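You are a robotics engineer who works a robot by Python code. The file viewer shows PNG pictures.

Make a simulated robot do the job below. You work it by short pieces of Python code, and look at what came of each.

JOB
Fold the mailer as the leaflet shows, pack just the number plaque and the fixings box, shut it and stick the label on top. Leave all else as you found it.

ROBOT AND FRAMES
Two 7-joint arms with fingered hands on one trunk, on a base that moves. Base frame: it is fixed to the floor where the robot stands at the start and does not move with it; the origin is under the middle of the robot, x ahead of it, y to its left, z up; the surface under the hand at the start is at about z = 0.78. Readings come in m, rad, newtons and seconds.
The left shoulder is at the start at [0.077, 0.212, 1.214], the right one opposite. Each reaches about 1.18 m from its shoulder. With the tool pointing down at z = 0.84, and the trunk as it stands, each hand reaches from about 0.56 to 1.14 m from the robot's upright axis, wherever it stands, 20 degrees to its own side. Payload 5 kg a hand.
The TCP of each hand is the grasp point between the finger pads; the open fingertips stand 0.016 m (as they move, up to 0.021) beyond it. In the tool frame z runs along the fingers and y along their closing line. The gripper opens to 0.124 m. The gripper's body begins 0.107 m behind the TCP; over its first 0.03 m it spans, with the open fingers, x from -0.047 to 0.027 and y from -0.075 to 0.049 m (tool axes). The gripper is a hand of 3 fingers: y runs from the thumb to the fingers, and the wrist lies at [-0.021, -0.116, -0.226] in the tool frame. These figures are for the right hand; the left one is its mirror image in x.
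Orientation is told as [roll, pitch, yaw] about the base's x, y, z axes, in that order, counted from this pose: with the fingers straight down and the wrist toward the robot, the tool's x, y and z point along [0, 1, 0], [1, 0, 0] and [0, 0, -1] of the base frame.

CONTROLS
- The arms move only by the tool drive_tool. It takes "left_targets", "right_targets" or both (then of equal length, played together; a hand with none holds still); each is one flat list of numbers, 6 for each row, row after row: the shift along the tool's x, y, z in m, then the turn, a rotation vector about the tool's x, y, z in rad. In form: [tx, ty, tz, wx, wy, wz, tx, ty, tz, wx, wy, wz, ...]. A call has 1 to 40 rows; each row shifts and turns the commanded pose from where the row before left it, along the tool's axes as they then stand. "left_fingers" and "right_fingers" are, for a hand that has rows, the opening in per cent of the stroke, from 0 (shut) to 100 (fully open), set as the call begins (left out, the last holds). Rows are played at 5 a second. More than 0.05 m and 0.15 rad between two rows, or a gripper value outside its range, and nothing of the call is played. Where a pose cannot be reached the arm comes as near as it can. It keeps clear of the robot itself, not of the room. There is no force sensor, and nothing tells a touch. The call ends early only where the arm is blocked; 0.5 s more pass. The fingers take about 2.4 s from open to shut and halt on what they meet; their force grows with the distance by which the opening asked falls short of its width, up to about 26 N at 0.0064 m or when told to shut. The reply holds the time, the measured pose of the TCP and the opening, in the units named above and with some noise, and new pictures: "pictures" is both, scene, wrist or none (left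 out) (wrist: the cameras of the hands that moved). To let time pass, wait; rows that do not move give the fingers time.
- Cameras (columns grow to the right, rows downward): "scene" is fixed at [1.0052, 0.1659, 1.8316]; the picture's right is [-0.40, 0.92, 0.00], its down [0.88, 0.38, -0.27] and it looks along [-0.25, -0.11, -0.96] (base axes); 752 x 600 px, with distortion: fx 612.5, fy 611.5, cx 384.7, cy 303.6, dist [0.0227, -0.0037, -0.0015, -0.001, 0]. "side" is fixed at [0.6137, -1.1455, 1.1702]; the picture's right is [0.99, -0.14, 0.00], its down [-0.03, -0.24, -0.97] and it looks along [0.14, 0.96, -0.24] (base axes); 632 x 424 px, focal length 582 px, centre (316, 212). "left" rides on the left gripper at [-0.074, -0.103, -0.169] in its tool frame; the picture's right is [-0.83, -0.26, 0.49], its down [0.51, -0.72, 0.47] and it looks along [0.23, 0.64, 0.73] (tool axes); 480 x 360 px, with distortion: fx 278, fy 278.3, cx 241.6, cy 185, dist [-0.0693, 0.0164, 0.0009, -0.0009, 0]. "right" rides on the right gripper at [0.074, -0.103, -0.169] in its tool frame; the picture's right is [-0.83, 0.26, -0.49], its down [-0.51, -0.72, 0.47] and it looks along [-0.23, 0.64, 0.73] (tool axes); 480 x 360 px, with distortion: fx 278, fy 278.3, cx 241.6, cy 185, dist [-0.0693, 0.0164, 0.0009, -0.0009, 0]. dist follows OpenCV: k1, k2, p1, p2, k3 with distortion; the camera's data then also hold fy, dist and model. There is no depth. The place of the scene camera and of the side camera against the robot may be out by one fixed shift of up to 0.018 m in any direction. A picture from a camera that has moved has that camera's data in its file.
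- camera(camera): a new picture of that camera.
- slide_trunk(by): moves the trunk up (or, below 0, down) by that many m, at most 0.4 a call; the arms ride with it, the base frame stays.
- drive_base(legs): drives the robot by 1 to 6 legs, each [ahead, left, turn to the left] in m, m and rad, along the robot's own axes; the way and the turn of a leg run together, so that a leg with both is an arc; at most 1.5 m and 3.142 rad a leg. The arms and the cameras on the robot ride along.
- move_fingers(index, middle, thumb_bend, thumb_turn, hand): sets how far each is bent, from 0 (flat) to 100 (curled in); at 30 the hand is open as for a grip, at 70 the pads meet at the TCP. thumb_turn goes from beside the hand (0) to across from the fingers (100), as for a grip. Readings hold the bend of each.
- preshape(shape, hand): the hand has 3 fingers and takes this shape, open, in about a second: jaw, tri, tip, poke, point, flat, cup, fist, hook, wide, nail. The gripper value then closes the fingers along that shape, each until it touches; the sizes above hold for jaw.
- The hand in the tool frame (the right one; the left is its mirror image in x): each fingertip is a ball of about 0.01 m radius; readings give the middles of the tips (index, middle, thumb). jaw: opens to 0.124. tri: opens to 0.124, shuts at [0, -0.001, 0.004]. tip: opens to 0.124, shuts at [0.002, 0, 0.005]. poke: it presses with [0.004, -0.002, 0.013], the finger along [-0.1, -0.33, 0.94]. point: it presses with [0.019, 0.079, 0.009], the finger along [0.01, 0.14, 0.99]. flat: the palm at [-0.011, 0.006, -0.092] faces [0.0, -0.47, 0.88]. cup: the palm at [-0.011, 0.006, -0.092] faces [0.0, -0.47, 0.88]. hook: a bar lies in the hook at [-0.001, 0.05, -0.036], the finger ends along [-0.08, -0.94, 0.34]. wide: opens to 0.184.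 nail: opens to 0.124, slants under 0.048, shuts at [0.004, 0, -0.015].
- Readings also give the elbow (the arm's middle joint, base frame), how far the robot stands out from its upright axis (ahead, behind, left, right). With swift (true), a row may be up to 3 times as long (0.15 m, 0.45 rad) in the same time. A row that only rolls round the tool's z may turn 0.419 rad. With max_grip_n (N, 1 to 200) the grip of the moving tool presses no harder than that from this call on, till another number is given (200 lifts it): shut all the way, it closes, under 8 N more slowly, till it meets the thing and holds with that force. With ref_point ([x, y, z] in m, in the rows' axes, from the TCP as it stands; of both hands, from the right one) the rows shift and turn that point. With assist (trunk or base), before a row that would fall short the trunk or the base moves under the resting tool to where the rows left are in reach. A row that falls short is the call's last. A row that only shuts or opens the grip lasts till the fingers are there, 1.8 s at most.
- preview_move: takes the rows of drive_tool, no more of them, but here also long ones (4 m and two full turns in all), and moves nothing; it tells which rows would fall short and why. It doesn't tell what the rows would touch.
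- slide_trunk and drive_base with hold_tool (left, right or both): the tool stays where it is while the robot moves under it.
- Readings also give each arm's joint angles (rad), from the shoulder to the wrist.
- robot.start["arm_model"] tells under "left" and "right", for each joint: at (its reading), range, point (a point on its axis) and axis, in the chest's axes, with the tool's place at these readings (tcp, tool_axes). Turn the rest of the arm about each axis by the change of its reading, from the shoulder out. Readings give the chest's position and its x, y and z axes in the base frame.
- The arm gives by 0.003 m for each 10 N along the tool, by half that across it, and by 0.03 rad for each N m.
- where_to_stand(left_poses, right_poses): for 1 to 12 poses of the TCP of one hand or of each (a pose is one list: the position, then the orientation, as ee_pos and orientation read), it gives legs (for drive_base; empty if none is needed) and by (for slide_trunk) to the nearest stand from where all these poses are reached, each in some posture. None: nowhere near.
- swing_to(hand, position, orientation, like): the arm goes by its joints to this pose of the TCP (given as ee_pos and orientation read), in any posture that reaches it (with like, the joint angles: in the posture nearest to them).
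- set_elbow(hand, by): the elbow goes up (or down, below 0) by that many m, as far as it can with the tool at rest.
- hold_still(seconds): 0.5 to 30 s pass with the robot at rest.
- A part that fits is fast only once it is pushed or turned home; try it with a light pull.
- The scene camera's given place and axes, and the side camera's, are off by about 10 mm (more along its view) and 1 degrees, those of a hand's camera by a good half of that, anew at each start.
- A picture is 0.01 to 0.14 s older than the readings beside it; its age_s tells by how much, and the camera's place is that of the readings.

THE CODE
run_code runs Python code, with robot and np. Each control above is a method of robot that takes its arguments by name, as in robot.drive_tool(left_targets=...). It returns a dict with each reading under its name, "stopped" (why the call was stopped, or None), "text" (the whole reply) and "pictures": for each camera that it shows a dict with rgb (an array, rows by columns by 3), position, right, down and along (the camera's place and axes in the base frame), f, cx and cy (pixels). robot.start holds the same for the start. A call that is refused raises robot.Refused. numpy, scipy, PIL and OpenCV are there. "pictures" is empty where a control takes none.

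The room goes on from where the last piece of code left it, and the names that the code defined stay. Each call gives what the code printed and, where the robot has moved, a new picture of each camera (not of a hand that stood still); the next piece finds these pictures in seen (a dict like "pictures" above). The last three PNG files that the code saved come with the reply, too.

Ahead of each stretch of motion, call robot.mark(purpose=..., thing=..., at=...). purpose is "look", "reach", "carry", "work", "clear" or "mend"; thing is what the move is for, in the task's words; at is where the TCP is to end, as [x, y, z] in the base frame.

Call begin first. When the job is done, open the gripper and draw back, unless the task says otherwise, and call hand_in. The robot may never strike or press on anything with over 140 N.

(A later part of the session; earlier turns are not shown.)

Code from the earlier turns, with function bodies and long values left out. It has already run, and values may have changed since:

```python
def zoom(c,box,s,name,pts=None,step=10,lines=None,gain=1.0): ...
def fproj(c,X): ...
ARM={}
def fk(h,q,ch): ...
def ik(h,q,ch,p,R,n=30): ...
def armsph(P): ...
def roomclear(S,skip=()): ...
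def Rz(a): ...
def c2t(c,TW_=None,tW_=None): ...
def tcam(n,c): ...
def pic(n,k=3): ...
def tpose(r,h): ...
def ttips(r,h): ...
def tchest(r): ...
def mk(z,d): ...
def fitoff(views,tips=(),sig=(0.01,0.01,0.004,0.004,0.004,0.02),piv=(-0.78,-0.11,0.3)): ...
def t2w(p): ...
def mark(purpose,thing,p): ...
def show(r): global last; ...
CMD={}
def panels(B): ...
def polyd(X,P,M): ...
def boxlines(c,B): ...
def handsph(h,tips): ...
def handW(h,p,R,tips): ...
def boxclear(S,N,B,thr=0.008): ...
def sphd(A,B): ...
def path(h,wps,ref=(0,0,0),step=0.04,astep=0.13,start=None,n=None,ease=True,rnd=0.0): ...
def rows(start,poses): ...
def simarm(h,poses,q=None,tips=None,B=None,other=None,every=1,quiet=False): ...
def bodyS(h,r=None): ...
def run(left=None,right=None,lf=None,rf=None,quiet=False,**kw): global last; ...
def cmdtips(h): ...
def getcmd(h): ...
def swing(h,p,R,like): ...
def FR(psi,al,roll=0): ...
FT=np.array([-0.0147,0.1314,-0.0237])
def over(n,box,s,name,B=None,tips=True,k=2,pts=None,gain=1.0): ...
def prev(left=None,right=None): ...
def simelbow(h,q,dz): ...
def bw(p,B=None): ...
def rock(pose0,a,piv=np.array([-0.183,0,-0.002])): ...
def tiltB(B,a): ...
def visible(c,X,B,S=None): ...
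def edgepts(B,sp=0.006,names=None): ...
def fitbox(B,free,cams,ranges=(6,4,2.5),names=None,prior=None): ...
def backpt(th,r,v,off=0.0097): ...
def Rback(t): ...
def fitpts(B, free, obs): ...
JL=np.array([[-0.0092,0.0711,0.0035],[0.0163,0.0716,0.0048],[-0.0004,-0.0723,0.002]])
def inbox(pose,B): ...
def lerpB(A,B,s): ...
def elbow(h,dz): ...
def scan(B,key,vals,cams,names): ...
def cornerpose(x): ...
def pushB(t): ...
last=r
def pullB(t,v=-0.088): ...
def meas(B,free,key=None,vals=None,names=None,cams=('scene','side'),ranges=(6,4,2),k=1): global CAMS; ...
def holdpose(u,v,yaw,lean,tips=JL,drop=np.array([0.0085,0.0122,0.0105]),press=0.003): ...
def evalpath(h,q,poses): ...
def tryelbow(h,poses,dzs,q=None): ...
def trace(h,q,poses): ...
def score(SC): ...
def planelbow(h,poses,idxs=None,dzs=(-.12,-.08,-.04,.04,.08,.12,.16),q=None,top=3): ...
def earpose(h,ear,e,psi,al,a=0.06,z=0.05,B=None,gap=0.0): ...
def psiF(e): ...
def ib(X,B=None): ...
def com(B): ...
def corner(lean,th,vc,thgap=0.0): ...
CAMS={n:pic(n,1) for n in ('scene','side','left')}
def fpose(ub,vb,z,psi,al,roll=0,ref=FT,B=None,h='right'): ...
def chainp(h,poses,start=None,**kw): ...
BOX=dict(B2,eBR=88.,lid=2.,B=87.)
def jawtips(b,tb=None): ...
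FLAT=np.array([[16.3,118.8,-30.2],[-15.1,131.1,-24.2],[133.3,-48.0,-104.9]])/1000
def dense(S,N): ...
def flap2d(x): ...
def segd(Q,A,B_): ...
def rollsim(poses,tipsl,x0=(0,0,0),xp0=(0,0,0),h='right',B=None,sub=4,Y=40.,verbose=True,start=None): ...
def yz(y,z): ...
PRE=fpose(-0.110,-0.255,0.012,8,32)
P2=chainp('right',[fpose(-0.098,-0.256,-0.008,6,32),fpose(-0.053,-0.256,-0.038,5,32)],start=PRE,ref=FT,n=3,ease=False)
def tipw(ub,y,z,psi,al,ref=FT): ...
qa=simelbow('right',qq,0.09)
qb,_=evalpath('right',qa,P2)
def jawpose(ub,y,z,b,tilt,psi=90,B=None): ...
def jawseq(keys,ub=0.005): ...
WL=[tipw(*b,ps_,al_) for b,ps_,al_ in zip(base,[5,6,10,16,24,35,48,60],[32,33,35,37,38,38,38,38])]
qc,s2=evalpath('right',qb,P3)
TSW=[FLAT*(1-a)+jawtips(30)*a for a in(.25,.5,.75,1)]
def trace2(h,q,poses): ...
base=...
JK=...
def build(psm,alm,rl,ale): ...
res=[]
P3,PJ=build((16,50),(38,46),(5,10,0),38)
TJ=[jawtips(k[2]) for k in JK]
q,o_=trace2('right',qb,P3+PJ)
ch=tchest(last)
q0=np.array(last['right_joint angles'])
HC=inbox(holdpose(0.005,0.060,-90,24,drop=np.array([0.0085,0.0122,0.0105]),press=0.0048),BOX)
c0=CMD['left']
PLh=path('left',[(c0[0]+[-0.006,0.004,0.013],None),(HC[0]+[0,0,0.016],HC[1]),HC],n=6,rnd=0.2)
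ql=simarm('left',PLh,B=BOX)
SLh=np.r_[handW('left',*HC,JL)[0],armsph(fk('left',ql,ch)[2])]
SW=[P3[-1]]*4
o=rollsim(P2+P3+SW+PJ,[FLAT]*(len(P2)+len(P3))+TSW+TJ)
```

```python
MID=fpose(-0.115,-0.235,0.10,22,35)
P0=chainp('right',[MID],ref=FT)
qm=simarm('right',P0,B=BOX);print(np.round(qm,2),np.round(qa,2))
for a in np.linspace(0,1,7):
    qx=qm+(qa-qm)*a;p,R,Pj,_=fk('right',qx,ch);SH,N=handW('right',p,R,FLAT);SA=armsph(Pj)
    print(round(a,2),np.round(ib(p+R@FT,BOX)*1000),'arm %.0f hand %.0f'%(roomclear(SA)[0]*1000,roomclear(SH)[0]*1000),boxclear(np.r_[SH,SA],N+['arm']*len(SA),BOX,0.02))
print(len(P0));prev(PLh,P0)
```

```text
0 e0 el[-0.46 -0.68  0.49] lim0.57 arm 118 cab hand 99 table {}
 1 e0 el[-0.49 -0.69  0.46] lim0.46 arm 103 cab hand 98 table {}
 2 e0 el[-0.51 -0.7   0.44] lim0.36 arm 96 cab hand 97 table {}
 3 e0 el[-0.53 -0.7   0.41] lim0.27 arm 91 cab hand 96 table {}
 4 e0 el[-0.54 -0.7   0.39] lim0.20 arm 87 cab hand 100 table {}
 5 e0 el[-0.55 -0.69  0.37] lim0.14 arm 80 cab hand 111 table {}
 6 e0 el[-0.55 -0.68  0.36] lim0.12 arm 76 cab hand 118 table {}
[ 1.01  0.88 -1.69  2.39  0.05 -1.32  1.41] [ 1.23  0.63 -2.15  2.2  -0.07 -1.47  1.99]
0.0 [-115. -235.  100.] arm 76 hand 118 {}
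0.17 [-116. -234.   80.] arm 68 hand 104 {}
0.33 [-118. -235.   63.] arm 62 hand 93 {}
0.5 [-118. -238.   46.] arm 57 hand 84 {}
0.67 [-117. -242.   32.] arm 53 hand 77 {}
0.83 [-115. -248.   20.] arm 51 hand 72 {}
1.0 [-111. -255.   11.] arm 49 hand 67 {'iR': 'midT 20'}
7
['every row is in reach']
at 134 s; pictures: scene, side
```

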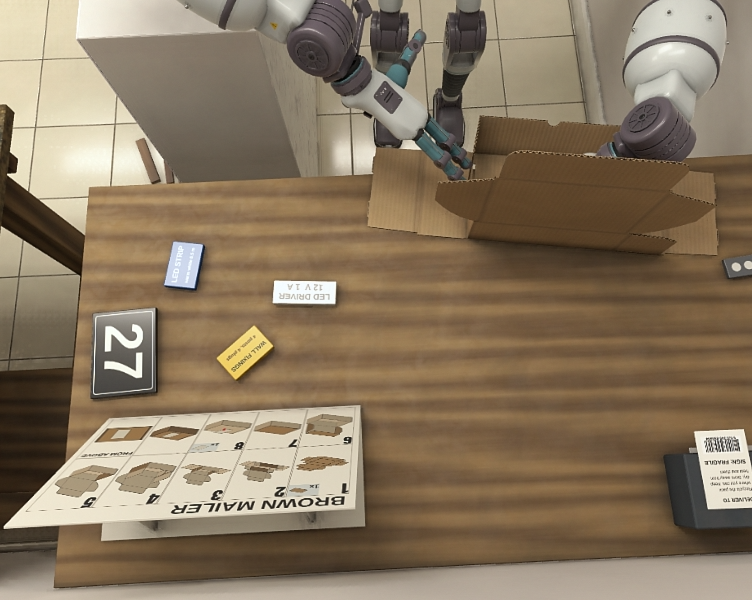

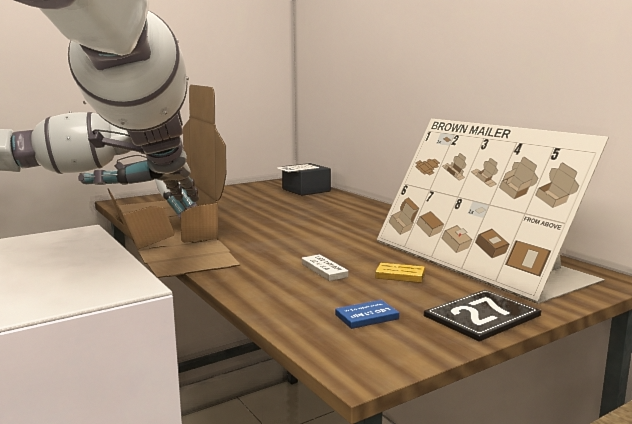

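```python
MID=fpose(-0.115,-0.238,0.075,20,35)
P0=chainp('right',[MID],ref=FT)
mark('reach','mailer: right side wall',PRE[0])
r=run(PLh,P0)
r=swing('right',*PRE,qa)
B2=meas(BOX,['u','v','yaw','B','lid','F','eBR','eFR'],cams=('scene','side'),ranges=(4,2),k=2)
T_=np.r_[ttips(last,'left'),ttips(last,'right')]
zoom(CAMS['scene'],(330,20,752,320),2.6,'a.png',lines=boxlines(CAMS['scene'],B2),pts=fproj(CAMS['scene'],T_))
zoom(CAMS['side'],(40,90,330,300),3.5,'b.png',lines=boxlines(CAMS['side'],B2),pts=fproj(CAMS['side'],T_))
print(np.round(ib(T_,B2)*1000,1))
```

```text
t 135.9 stopped None trunk [-0.549, 0.015]
  left tcp [-99.6  93.4  14.3] err [-0.7 -0.4  5.1] [-0.2 -0.1 -0.2] elbow [-0.57  0.34  0.21] q [ 0.48  0.59 -0.34  1.55  1.28 -1.21 -1.63] w 0.1152
     tips [[-116.4, 22.9, 8.8], [-94.2, 20.1, 19.0], [-86.0, 165.4, 10.7]] [30.0, 30.0, 34.0, 98.0]
  right tcp [-391.1 -195.1   45.8] err [-0.6  1.2  1.3] [ 0.1  0.  -0.5] elbow [-0.56 -0.68  0.34] q [ 0.95  0.86 -1.68  2.35  0.   -1.32  1.44] w 0.2024
     tips [[-279.8, -157.0, 81.3], [-261.3, -184.5, 76.1], [-470.0, -74.1, 149.3]] [0.0, 0.0, 19.0, 3.0]
t 137.7 stopped None trunk [-0.549, 0.015]
  left tcp [-98.1  91.5  15. ] err [ 0.8 -2.2  5.8] [-0.5 -0.3 -0.2] elbow [-0.58  0.35  0.21] q [ 0.49  0.59 -0.33  1.56  1.29 -1.21 -1.63] w 0.1128
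     tips [[-114.6, 25.1, 10.4], [-92.7, 18.3, 20.0], [-86.2, 160.2, 10.8]] [32.0, 30.0, 37.0, 98.0]
  right tcp [-387.  -186.1  -24.1] err [-1.1  0.4  1.2] [ 0.2 -0.1  0. ] elbow [-0.44 -0.6   0.37] q [ 1.26  0.62 -2.18  2.2  -0.07 -1.47  2.02] w 0.2024
     tips [[-272.4, -171.0, 17.7], [-259.6, -201.6, 13.1], [-445.7, -52.0, 76.6]] [0.0, 0.0, 19.0, 3.0]
fit {'u': np.float64(-112.7), 'v': np.float64(35.3), 'yaw': np.float64(-8.3), 'B': np.float64(88.1), 'lid': np.float64(-0.1), 'F': np.float64(73.2), 'eBR': np.float64(91.1), 'eFR': np.float64(82.7)} n [576, 797] med 0.49
[[  -0.4  -10.4   10.4]
 [  22.2  -14.    20. ]
 [   8.3  127.4   10.8]
 [-128.4 -227.1   17.7]
 [-111.3 -255.6   13.1]
 [-317.  -134.2   76.6]]
at 138 s; pictures: scene, right, left, side, a.png, b.png
```

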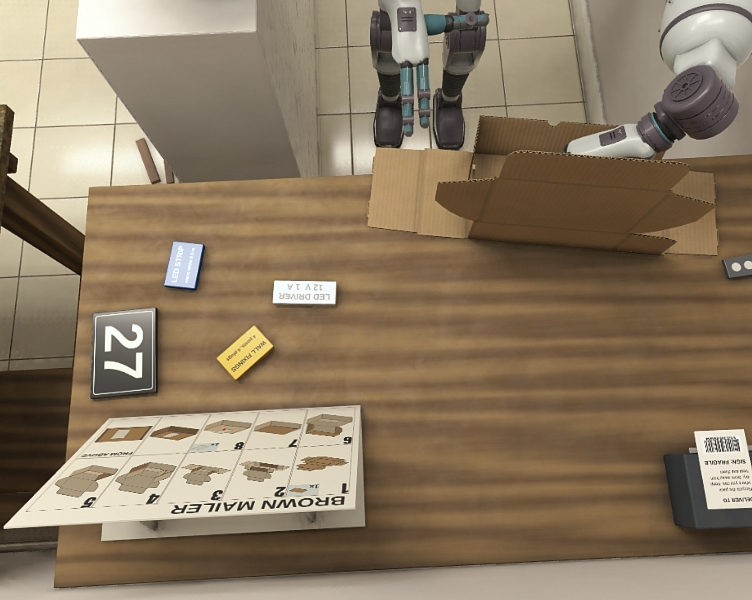

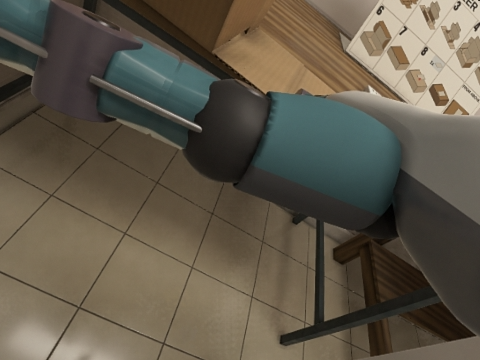

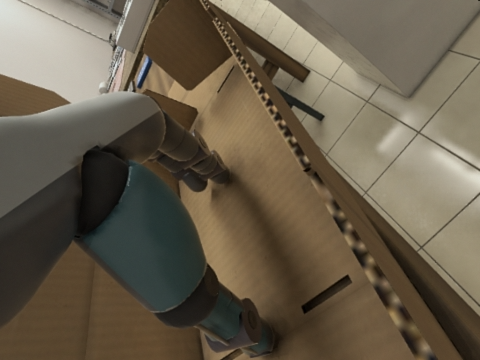

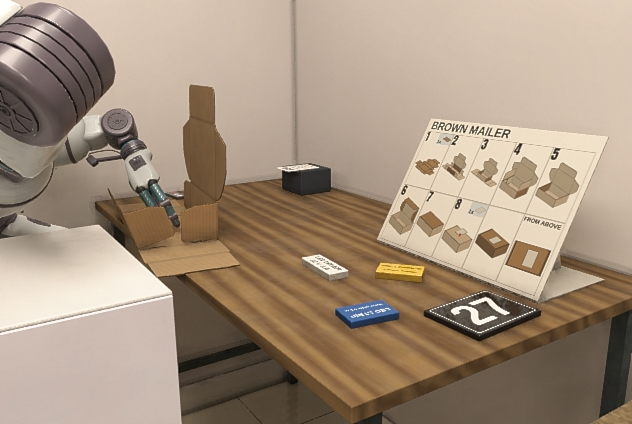

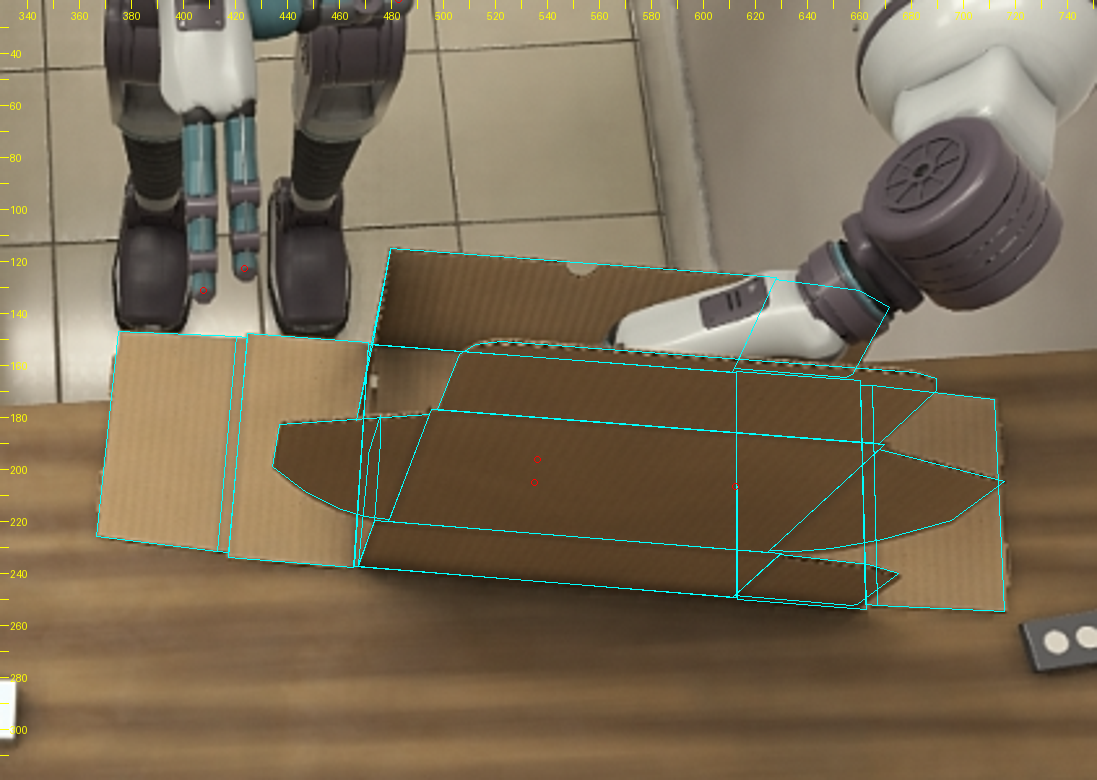

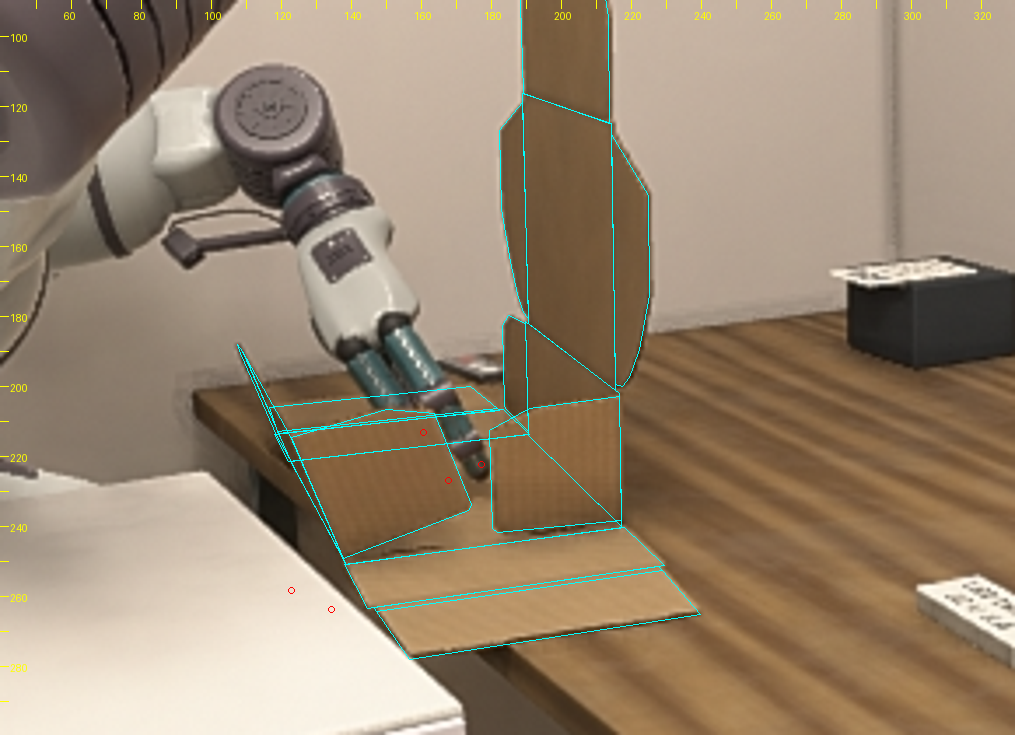

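```python
BOX=dict(B2,eBR=89.)
mark('work','mailer: right side wall',P3[-1][0])
r=run(None,P2+P3[:6])
xs=o[8][0];B2=meas(dict(BOX,sR=xs[0],tR=xs[1],iR=xs[2]),['u','v','yaw','sR','tR','iR','B'],cams=('scene','side'),ranges=(8,5,3,2),k=1)
T_=np.r_[ttips(last,'left'),ttips(last,'right')]
zoom(CAMS['scene'],(330,20,752,320),2.6,'a.png',lines=boxlines(CAMS['scene'],B2),pts=fproj(CAMS['scene'],T_))
zoom(CAMS['side'],(40,90,330,300),3.5,'b.png',lines=boxlines(CAMS['side'],B2),pts=fproj(CAMS['side'],T_))
```

```text
t 140.9 stopped None trunk [-0.549, 0.015]
  left tcp [-98.2  92.3  17. ] err [ 0.8 -1.4  7.8] [-0.5 -0.2 -0.1] elbow [-0.57  0.35  0.21] q [ 0.49  0.59 -0.33  1.56  1.29 -1.21 -1.62] w 0.1094
     tips [[-113.0, 28.7, 11.1], [-92.6, 19.1, 22.1], [-86.5, 160.0, 14.3]] [34.0, 30.0, 38.0, 98.0]
  right tcp [-319.5 -160.5   63.1] err [-1.6  0.7  0.2] [-0.1  0.  -0.2] elbow [-0.41 -0.61  0.46] q [ 1.48  0.66 -2.07  2.23  0.27 -1.26  1.85] w 0.2029
     tips [[-203.5, -137.1, 93.4], [-187.7, -165.7, 85.0], [-377.8, -38.4, 178.2]] [0.0, 0.0, 19.0, 3.0]
fit {'u': np.float64(-112.3), 'v': np.float64(35.3), 'yaw': np.float64(-8.0), 'sR': np.float64(67.4), 'tR': np.float64(14.3), 'iR': np.float64(-9.9), 'B': np.float64(87.9)} n [529, 457] med 0.48
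at 141 s; pictures: scene, right, left, side, a.png, b.png
```

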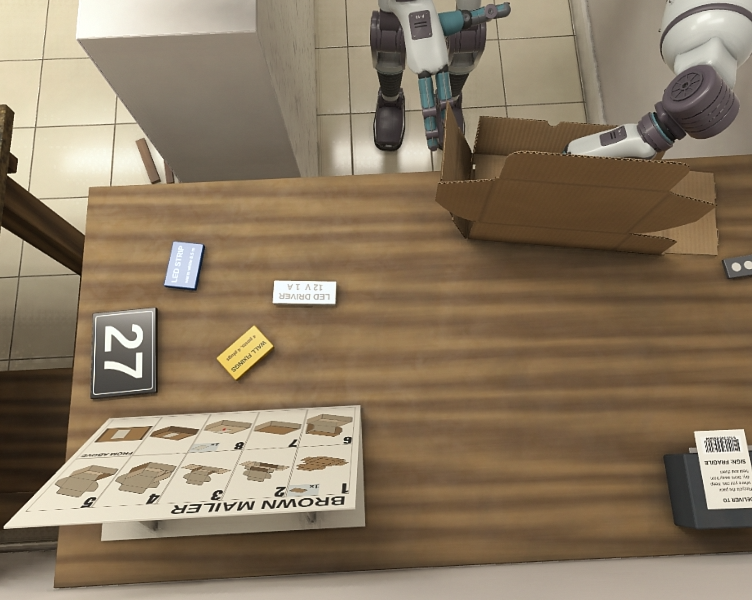

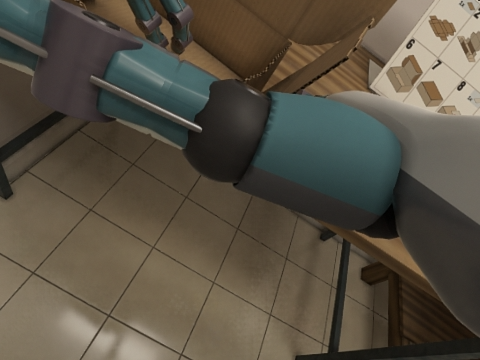

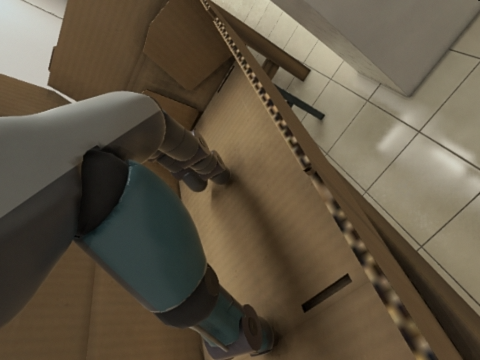

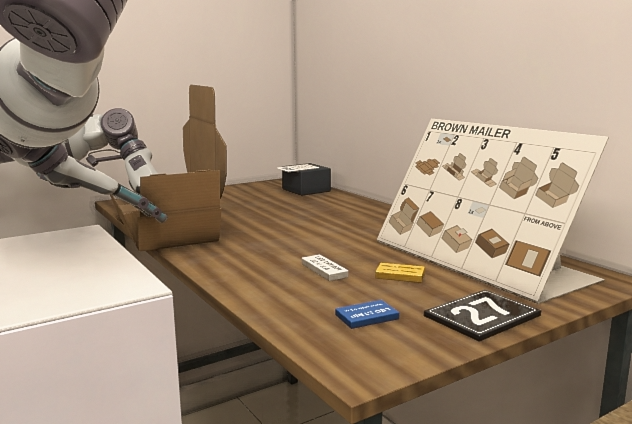

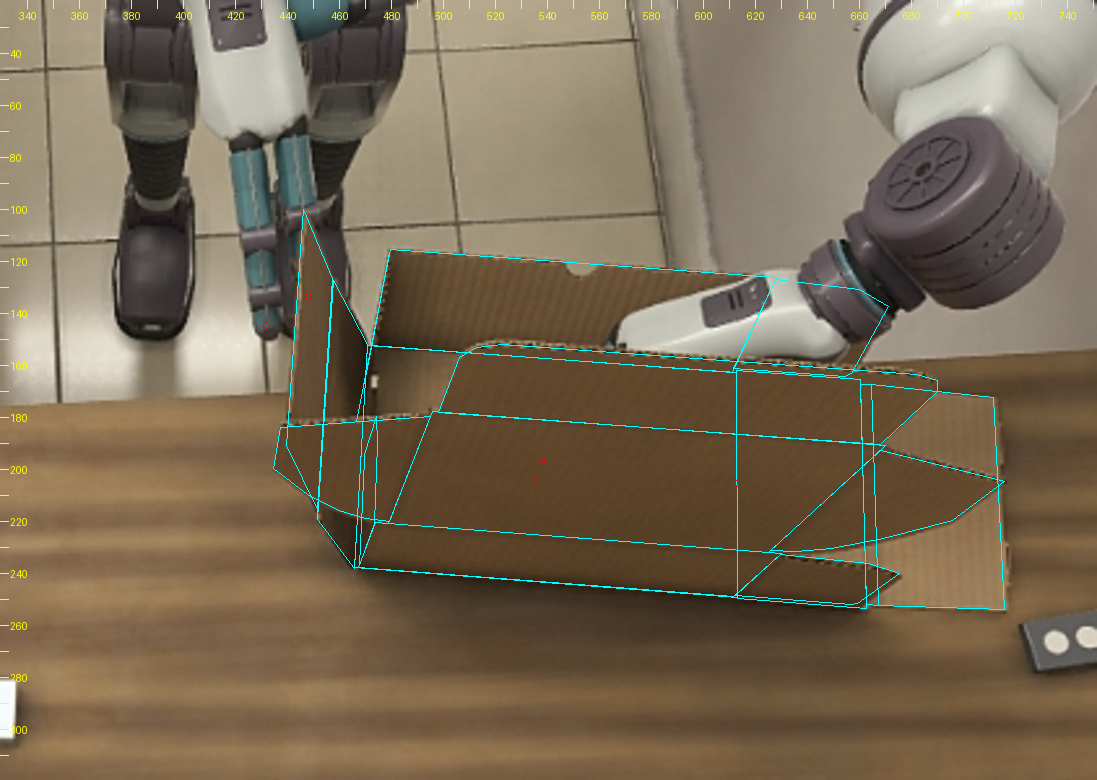

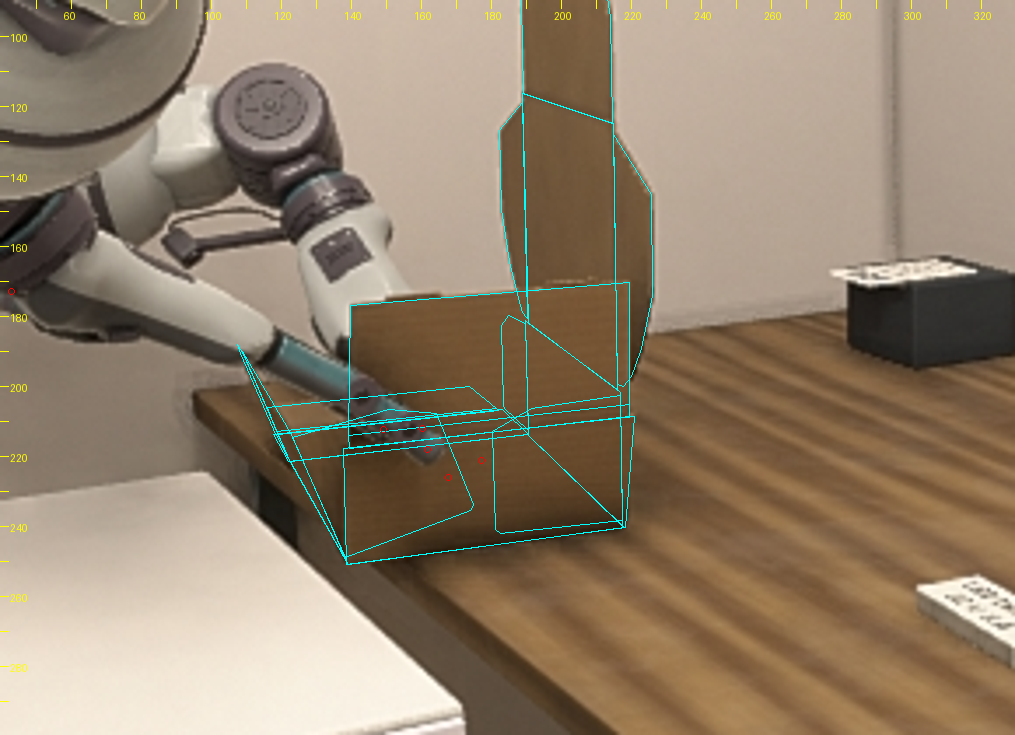

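```python
r=run(None,P3[6:])
xs=o[14][0];B2=meas(dict(B2,sR=xs[0],tR=xs[1],iR=xs[2]),['u','v','yaw','sR','iR','B','F'],cams=('scene','side'),ranges=(8,5,3,2),k=1)
T_=np.r_[ttips(last,'left'),ttips(last,'right')]
zoom(CAMS['scene'],(330,20,752,320),2.6,'a.png',lines=boxlines(CAMS['scene'],B2),pts=fproj(CAMS['scene'],T_))
zoom(CAMS['side'],(40,90,330,300),3.5,'b.png',lines=boxlines(CAMS['side'],B2),pts=fproj(CAMS['side'],T_))
```

```text
t 145.0 stopped None trunk [-0.549, 0.015]
  left tcp [-97.6  91.5  15.3] err [ 1.3 -2.2  6.1] [-0.6 -0.2 -0.2] elbow [-0.58  0.35  0.21] q [ 0.49  0.59 -0.33  1.55  1.29 -1.21 -1.63] w 0.1096
     tips [[-112.1, 29.7, 9.2], [-92.2, 18.3, 20.5], [-87.8, 159.8, 12.4]] [34.0, 30.0, 38.0, 97.0]
  right tcp [-224.8 -142.   141. ] err [-1.8 -0.8 -0.7] [ 0.2 -0.2 -0.1] elbow [-0.37 -0.59  0.61] q [ 1.86  0.59 -2.18  2.    0.96 -0.63  1.11] w 0.203
     tips [[-133.1, -62.6, 154.7], [-106.6, -79.6, 144.0], [-319.6, -61.9, 268.1]] [1.0, 0.0, 19.0, 3.0]
fit {'u': np.float64(-111.8), 'v': np.float64(35.5), 'yaw': np.float64(-7.9), 'sR': np.float64(91.5), 'iR': np.float64(11.1), 'B': np.float64(88.0), 'F': np.float64(73.4)} n [397, 598] med 0.52
at 145 s; pictures: scene, right, side, a.png, b.png
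```

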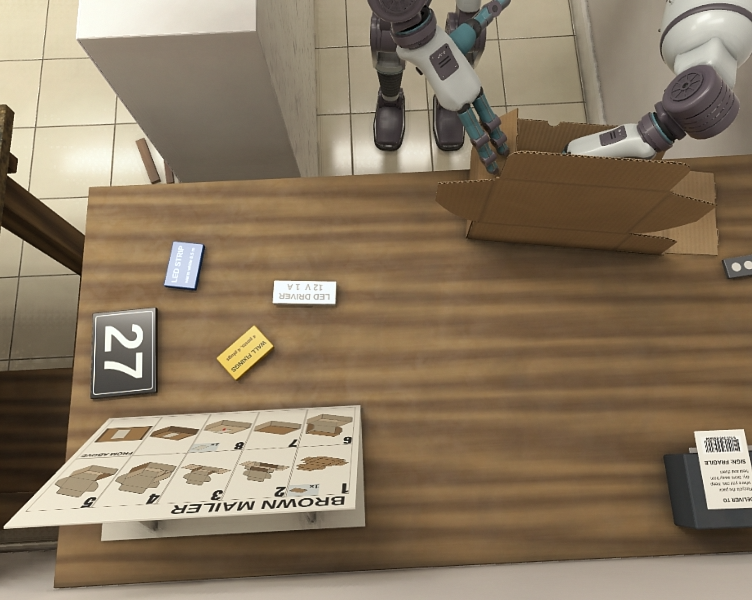

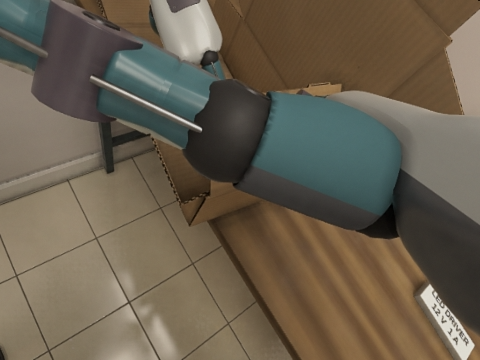

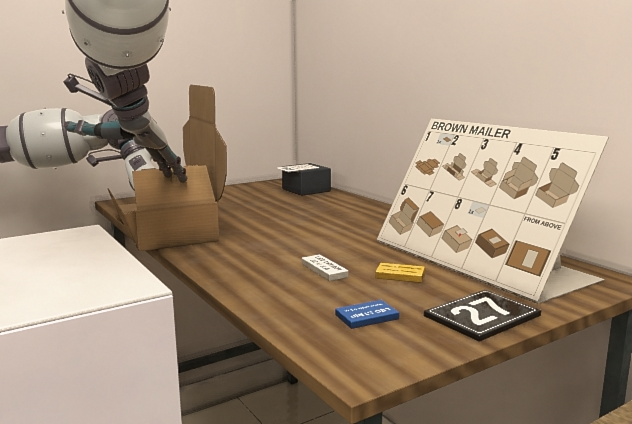

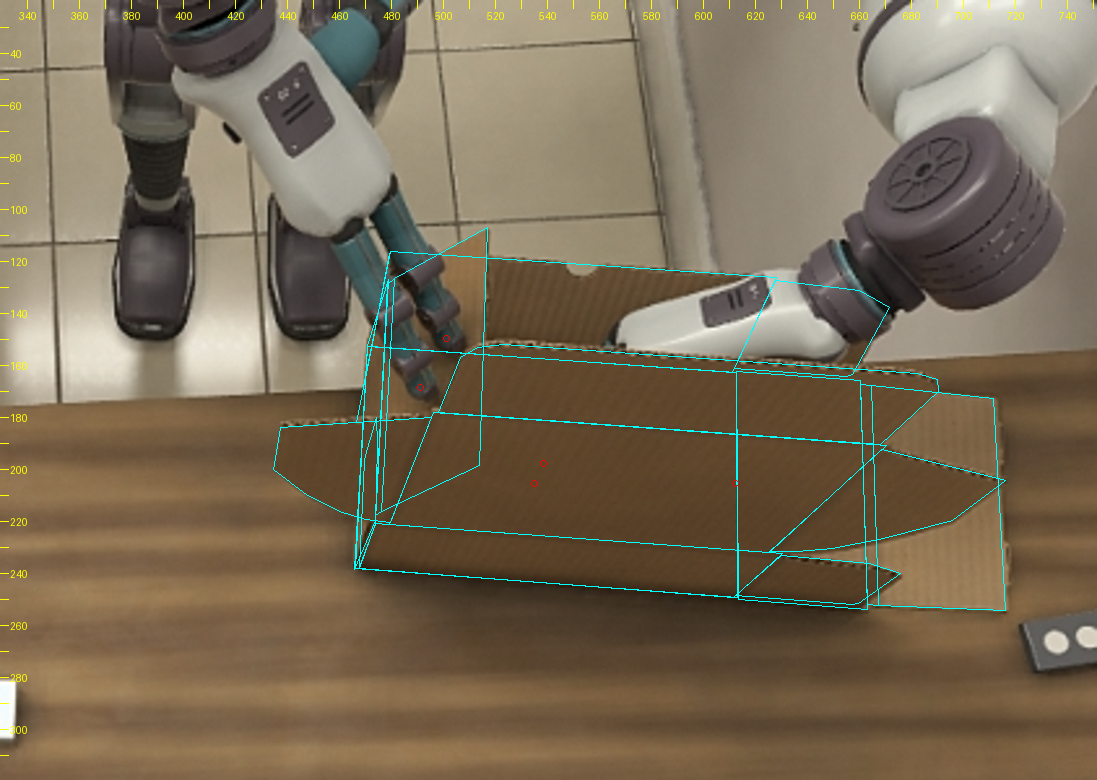

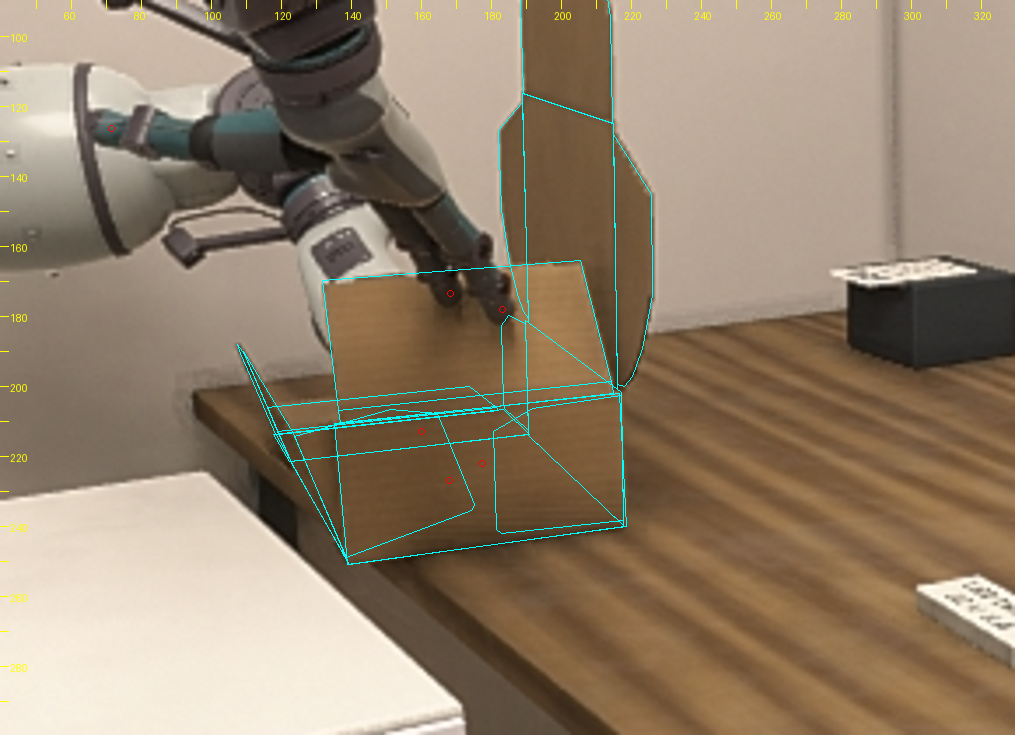

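```python
BOX=dict(B2)
_,PJ=build((16,50),(38,46),(5,10,0),38)
mark('work','mailer: right inner flap, roll over and lock',PJ[-1][0])
show(robot.preshape(shape='jaw',hand='right'))
PJa=path('right',[PJ[0]],n=2,ease=False)+PJ[1:4]
r=run(None,PJa,rf=100)
xs=o[22][0];B2=meas(dict(B2,sR=xs[0],tR=xs[1],iR=xs[2]),['u','v','yaw','sR','iR','B','F'],cams=('scene','side'),ranges=(8,5,3,2),k=1)
T_=np.r_[ttips(last,'left'),ttips(last,'right')]
zoom(CAMS['scene'],(330,20,752,320),2.6,'a.png',lines=boxlines(CAMS['scene'],B2),pts=fproj(CAMS['scene'],T_))
zoom(CAMS['side'],(40,90,330,300),3.5,'b.png',lines=boxlines(CAMS['side'],B2),pts=fproj(CAMS['side'],T_))
print(np.round(ib(T_,B2)*1000,1))
```

```text
t 146.5 stopped None trunk [-0.549, 0.015]
  left tcp [-97.6  91.6  15.3] err [ 1.3 -2.1  6.1] [-0.6 -0.2 -0.2] elbow [-0.58  0.35  0.21] q [ 0.49  0.59 -0.33  1.55  1.29 -1.21 -1.63] w 0.1092
     tips [[-112.1, 29.8, 9.2], [-92.2, 18.4, 20.5], [-87.8, 159.9, 12.4]] [35.0, 30.0, 38.0, 97.0]
  right tcp [-223.3 -142.5  141.5] err [-0.3 -1.3 -0.2] [ 0.1 -0.4 -0.1] elbow [-0.37 -0.59  0.61] q [ 1.86  0.59 -2.18  2.    0.96 -0.63  1.11] w 0.1219
     tips [[-168.3, -93.4, 129.1], [-155.4, -112.1, 125.0], [-286.5, -181.0, 149.9]] [29.0, 29.0, 24.0, 97.0]
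t 148.1 stopped None trunk [-0.549, 0.015]
  left tcp [-97.6  91.4  15.2] err [ 1.3 -2.4  6. ] [-0.9 -0.2 -0.4] elbow [-0.58  0.35  0.21] q [ 0.49  0.59 -0.33  1.55  1.3  -1.21 -1.63] w 0.1094
     tips [[-112.3, 29.6, 9.3], [-92.4, 18.2, 20.8], [-89.1, 158.3, 11.3]] [35.0, 30.0, 38.0, 97.0]
  right tcp [-155.7 -115.5  136.4] err [-0.6  1.4  1.4] [ 0.4 -0.  -0.1] elbow [-0.35 -0.55  0.6 ] q [ 1.83  0.48 -2.15  1.72  1.64 -0.47 -0.05] w 0.1176
     tips [[-134.9, -43.7, 126.8], [-113.1, -57.2, 123.9], [-184.9, -181.2, 140.5]] [28.0, 30.0, 34.0, 97.0]
fit {'u': np.float64(-112.0), 'v': np.float64(35.2), 'yaw': np.float64(-8.0), 'sR': np.float64(90.8), 'iR': np.float64(31.2), 'B': np.float64(88.1), 'F': np.float64(75.1)} n [401, 489] med 0.51
[[   0.5   -5.6    9.3]
 [  21.7  -14.1   20.8]
 [   5.6  125.1   11.3]
 [ -11.8  -81.3  126.8]
 [  11.6  -91.7  123.9]
 [ -42.3 -224.4  140.5]]
at 149 s; pictures: scene, right, side, a.png, b.png
```

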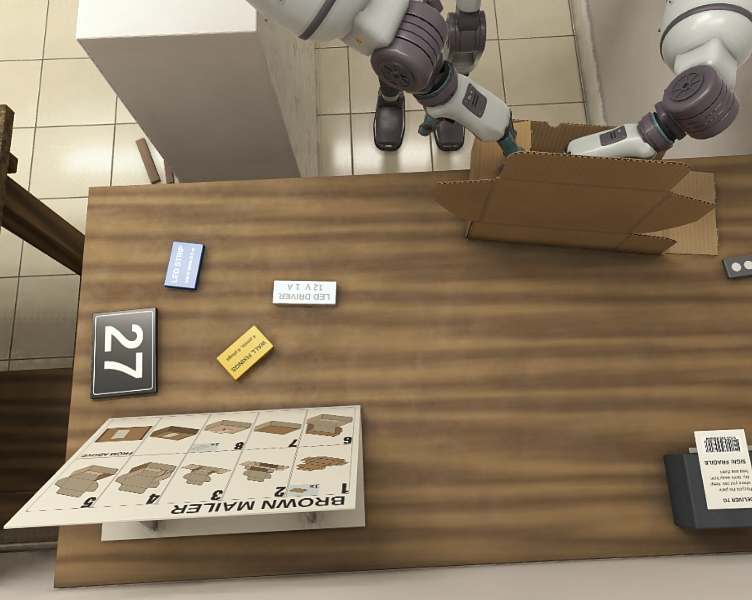

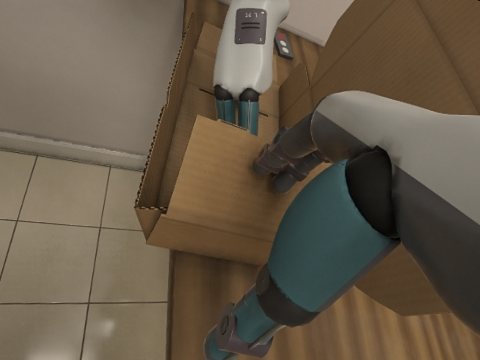

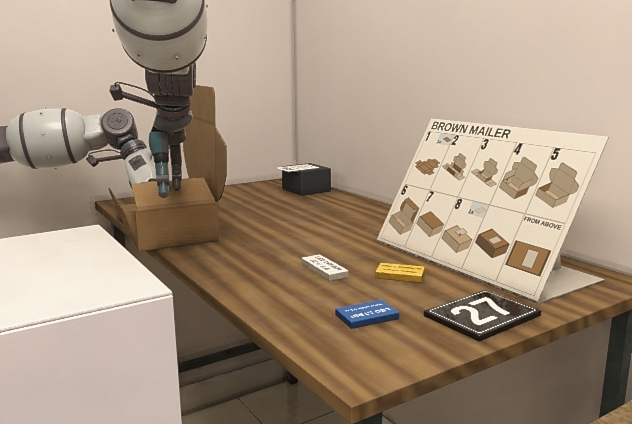

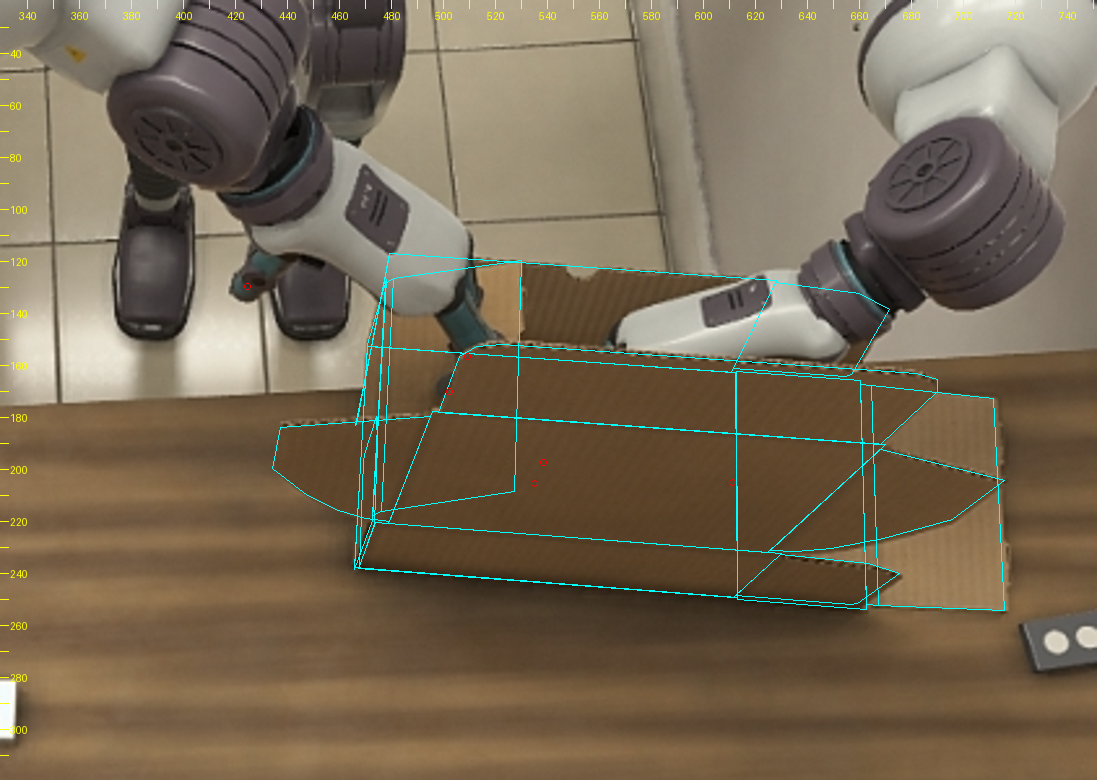

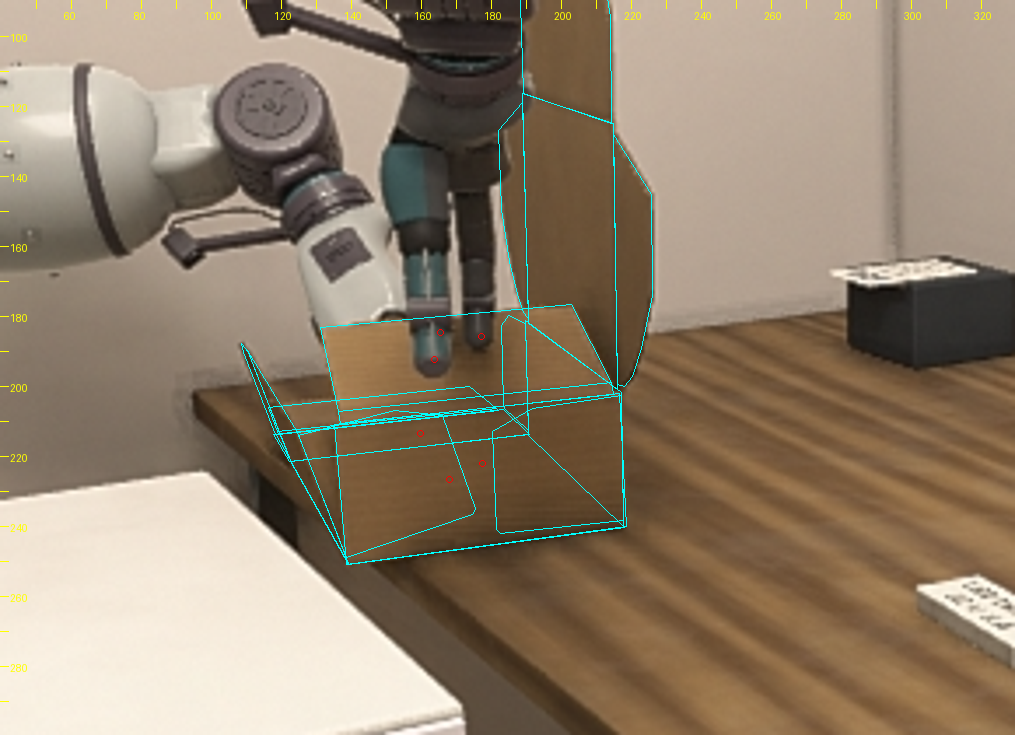

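```python
r=run(None,PJ[4:9],rf=52,max_grip_n=20)
xs=o[27][0];B2=meas(dict(B2,sR=xs[0],tR=xs[1],iR=xs[2],F=85),['u','v','yaw','sR','iR','B','F'],cams=('scene','side','right'),ranges=(8,5,3,2),k=1)
T_=np.r_[ttips(last,'left'),ttips(last,'right')]
zoom(CAMS['right'],(90,40,350,330),3,'a.png',lines=[l for k,l in zip(panels(B2),boxlines(CAMS['right'],B2)) if k in('sR','tR','iR','F','eFR')],gain=1.5)
zoom(CAMS['side'],(40,90,330,300),3.5,'b.png',lines=boxlines(CAMS['side'],B2),pts=fproj(CAMS['side'],T_))
print(np.round(ib(T_,B2)*1000,1))
```

```text
t 152.1 stopped None trunk [-0.549, 0.015]
  left tcp [-97.6  91.6  15.2] err [ 1.3 -2.1  6. ] [-0.9 -0.2 -0.2] elbow [-0.58  0.35  0.21] q [ 0.49  0.59 -0.33  1.55  1.3  -1.21 -1.63] w 0.1094
     tips [[-112.1, 29.8, 9.3], [-92.2, 18.4, 20.8], [-89.2, 158.5, 11.3]] [34.0, 30.0, 38.0, 97.0]
  right tcp [-133.1  -81.7   65.7] err [-1.3 -0.5  1.4] [0.3 0.1 0. ] elbow [-0.34 -0.52  0.5 ] q [ 1.6   0.42 -1.98  1.5   1.86 -0.54 -0.65] w 0.0652
     tips [[-135.7, -40.6, 59.2], [-111.8, -39.7, 59.6], [-138.7, -123.9, 63.0]] [50.0, 48.0, 49.0, 100.0]
fit {'u': np.float64(-111.2), 'v': np.float64(36.1), 'yaw': np.float64(-8.0), 'sR': np.float64(84.1), 'iR': np.float64(38.2), 'B': np.float64(88.4), 'F': np.float64(85.4)} n [355, 394, 224] med 0.6
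[[  -0.    -6.4    9.3]
 [  21.2  -14.9   20.8]
 [   4.8  124.3   11.3]
 [ -13.7  -79.3   59.2]
 [   9.9  -75.2   59.6]
 [  -5.  -162.2   63. ]]
at 153 s; pictures: scene, right, side, a.png, b.png
```

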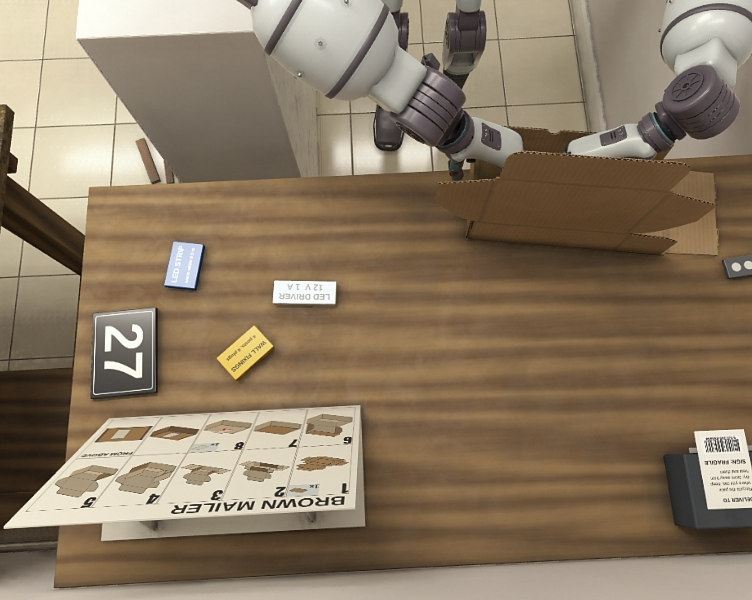

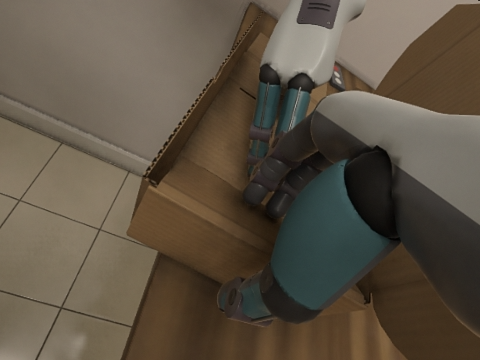

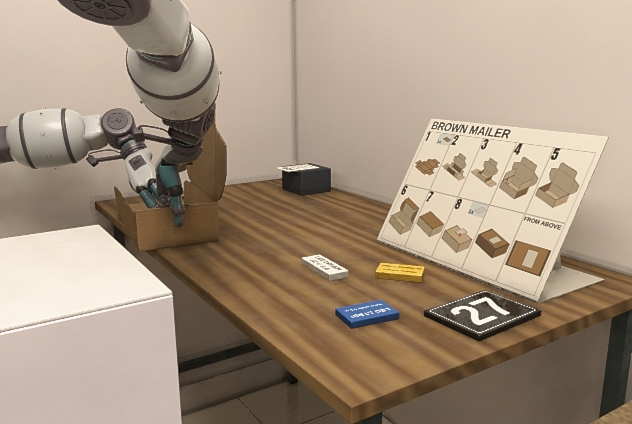

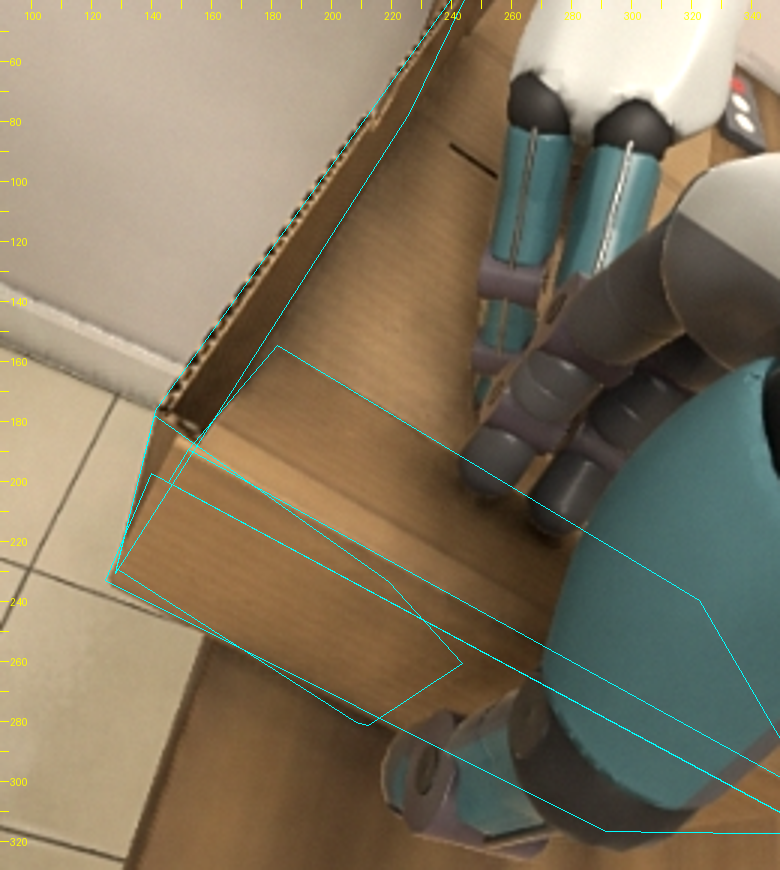

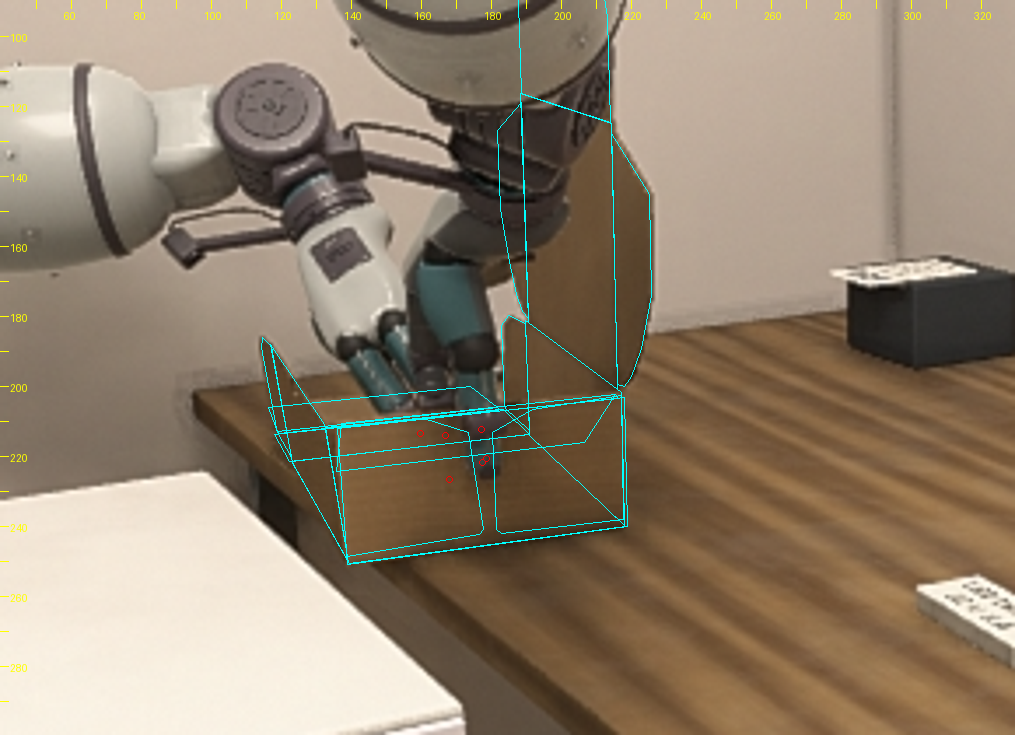

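```python
PJ3=PJ[9:13]+[(PJ[13][0]+Rz(BOX['yaw'])@[0,-0.002,0],PJ[13][1])]*3
for p,R in PJ3: print(np.round(ib(p,BOX)*1000+[0,132.7,0],1))
r=run(None,PJ3,rf=0,max_grip_n=200)
B2=meas(dict(B2,sR=90,tR=90,iR=91.5,F=89,eFR=90,eBR=90),['u','v','yaw','sR','B','F'],cams=('scene','side'),ranges=(5,3,2),k=1)
for n in('right','left'):CAMS[n]=pic(n,2)
T_=np.r_[ttips(last,'left'),ttips(last,'right')]
zoom(CAMS['right'],(90,40,350,330),3,'a.png',gain=1.5)
zoom(CAMS['left'],(110,0,310,200),4.5,'c.png',gain=2,lines=[l for k,l in zip(panels(B2),boxlines(CAMS['left'],B2)) if k in('iR',)])
zoom(CAMS['side'],(40,90,330,300),3.5,'b.png',lines=boxlines(CAMS['side'],B2),pts=fproj(CAMS['side'],T_))
print(np.round(ib(T_,B2)*1000,1))
```

```text
[-3.9 13.3 55.7]
[-3.9 11.3 49.2]
[-3.9  9.3 44.9]
[-4.   8.4 43. ]
[-4.  4. 42.]
[-4.  4. 42.]
[-4.  4. 42.]
t 156.6 stopped None trunk [-0.549, 0.015]
  left tcp [-97.8  91.   15.2] err [ 1.1 -2.7  6. ] [-1.1 -0.2 -0.3] elbow [-0.58  0.35  0.21] q [ 0.49  0.59 -0.33  1.55  1.3  -1.21 -1.63] w 0.1093
     tips [[-112.0, 30.1, 8.7], [-92.5, 17.9, 21.0], [-88.2, 159.4, 10.1]] [35.0, 30.0, 38.0, 97.0]
  right tcp [-133.7  -91.5   42.5] err [-0.3 -0.   0.5] [0.2 0.1 0.1] elbow [-0.35 -0.53  0.48] q [ 1.54  0.45 -1.95  1.48  1.87 -0.53 -0.73] w 0.049
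     tips [[-135.3, -48.3, 39.1], [-111.8, -51.4, 37.5], [-137.4, -115.8, 38.8]] [49.0, 49.0, 61.0, 100.0]
fit {'u': np.float64(-113.1), 'v': np.float64(37.0), 'yaw': np.float64(-8.2), 'sR': np.float64(87.1), 'B': np.float64(88.1), 'F': np.float64(87.2)} n [353, 360] med 0.49
[[   2.    -6.7    8.7]
 [  23.1  -16.    21. ]
 [   7.1  124.7   10.1]
 [  -9.8  -87.6   39.1]
 [  13.9  -87.3   37.5]
 [  -2.2 -154.8   38.8]]
at 159 s; pictures: scene, right, side, a.png, c.png, b.png
```

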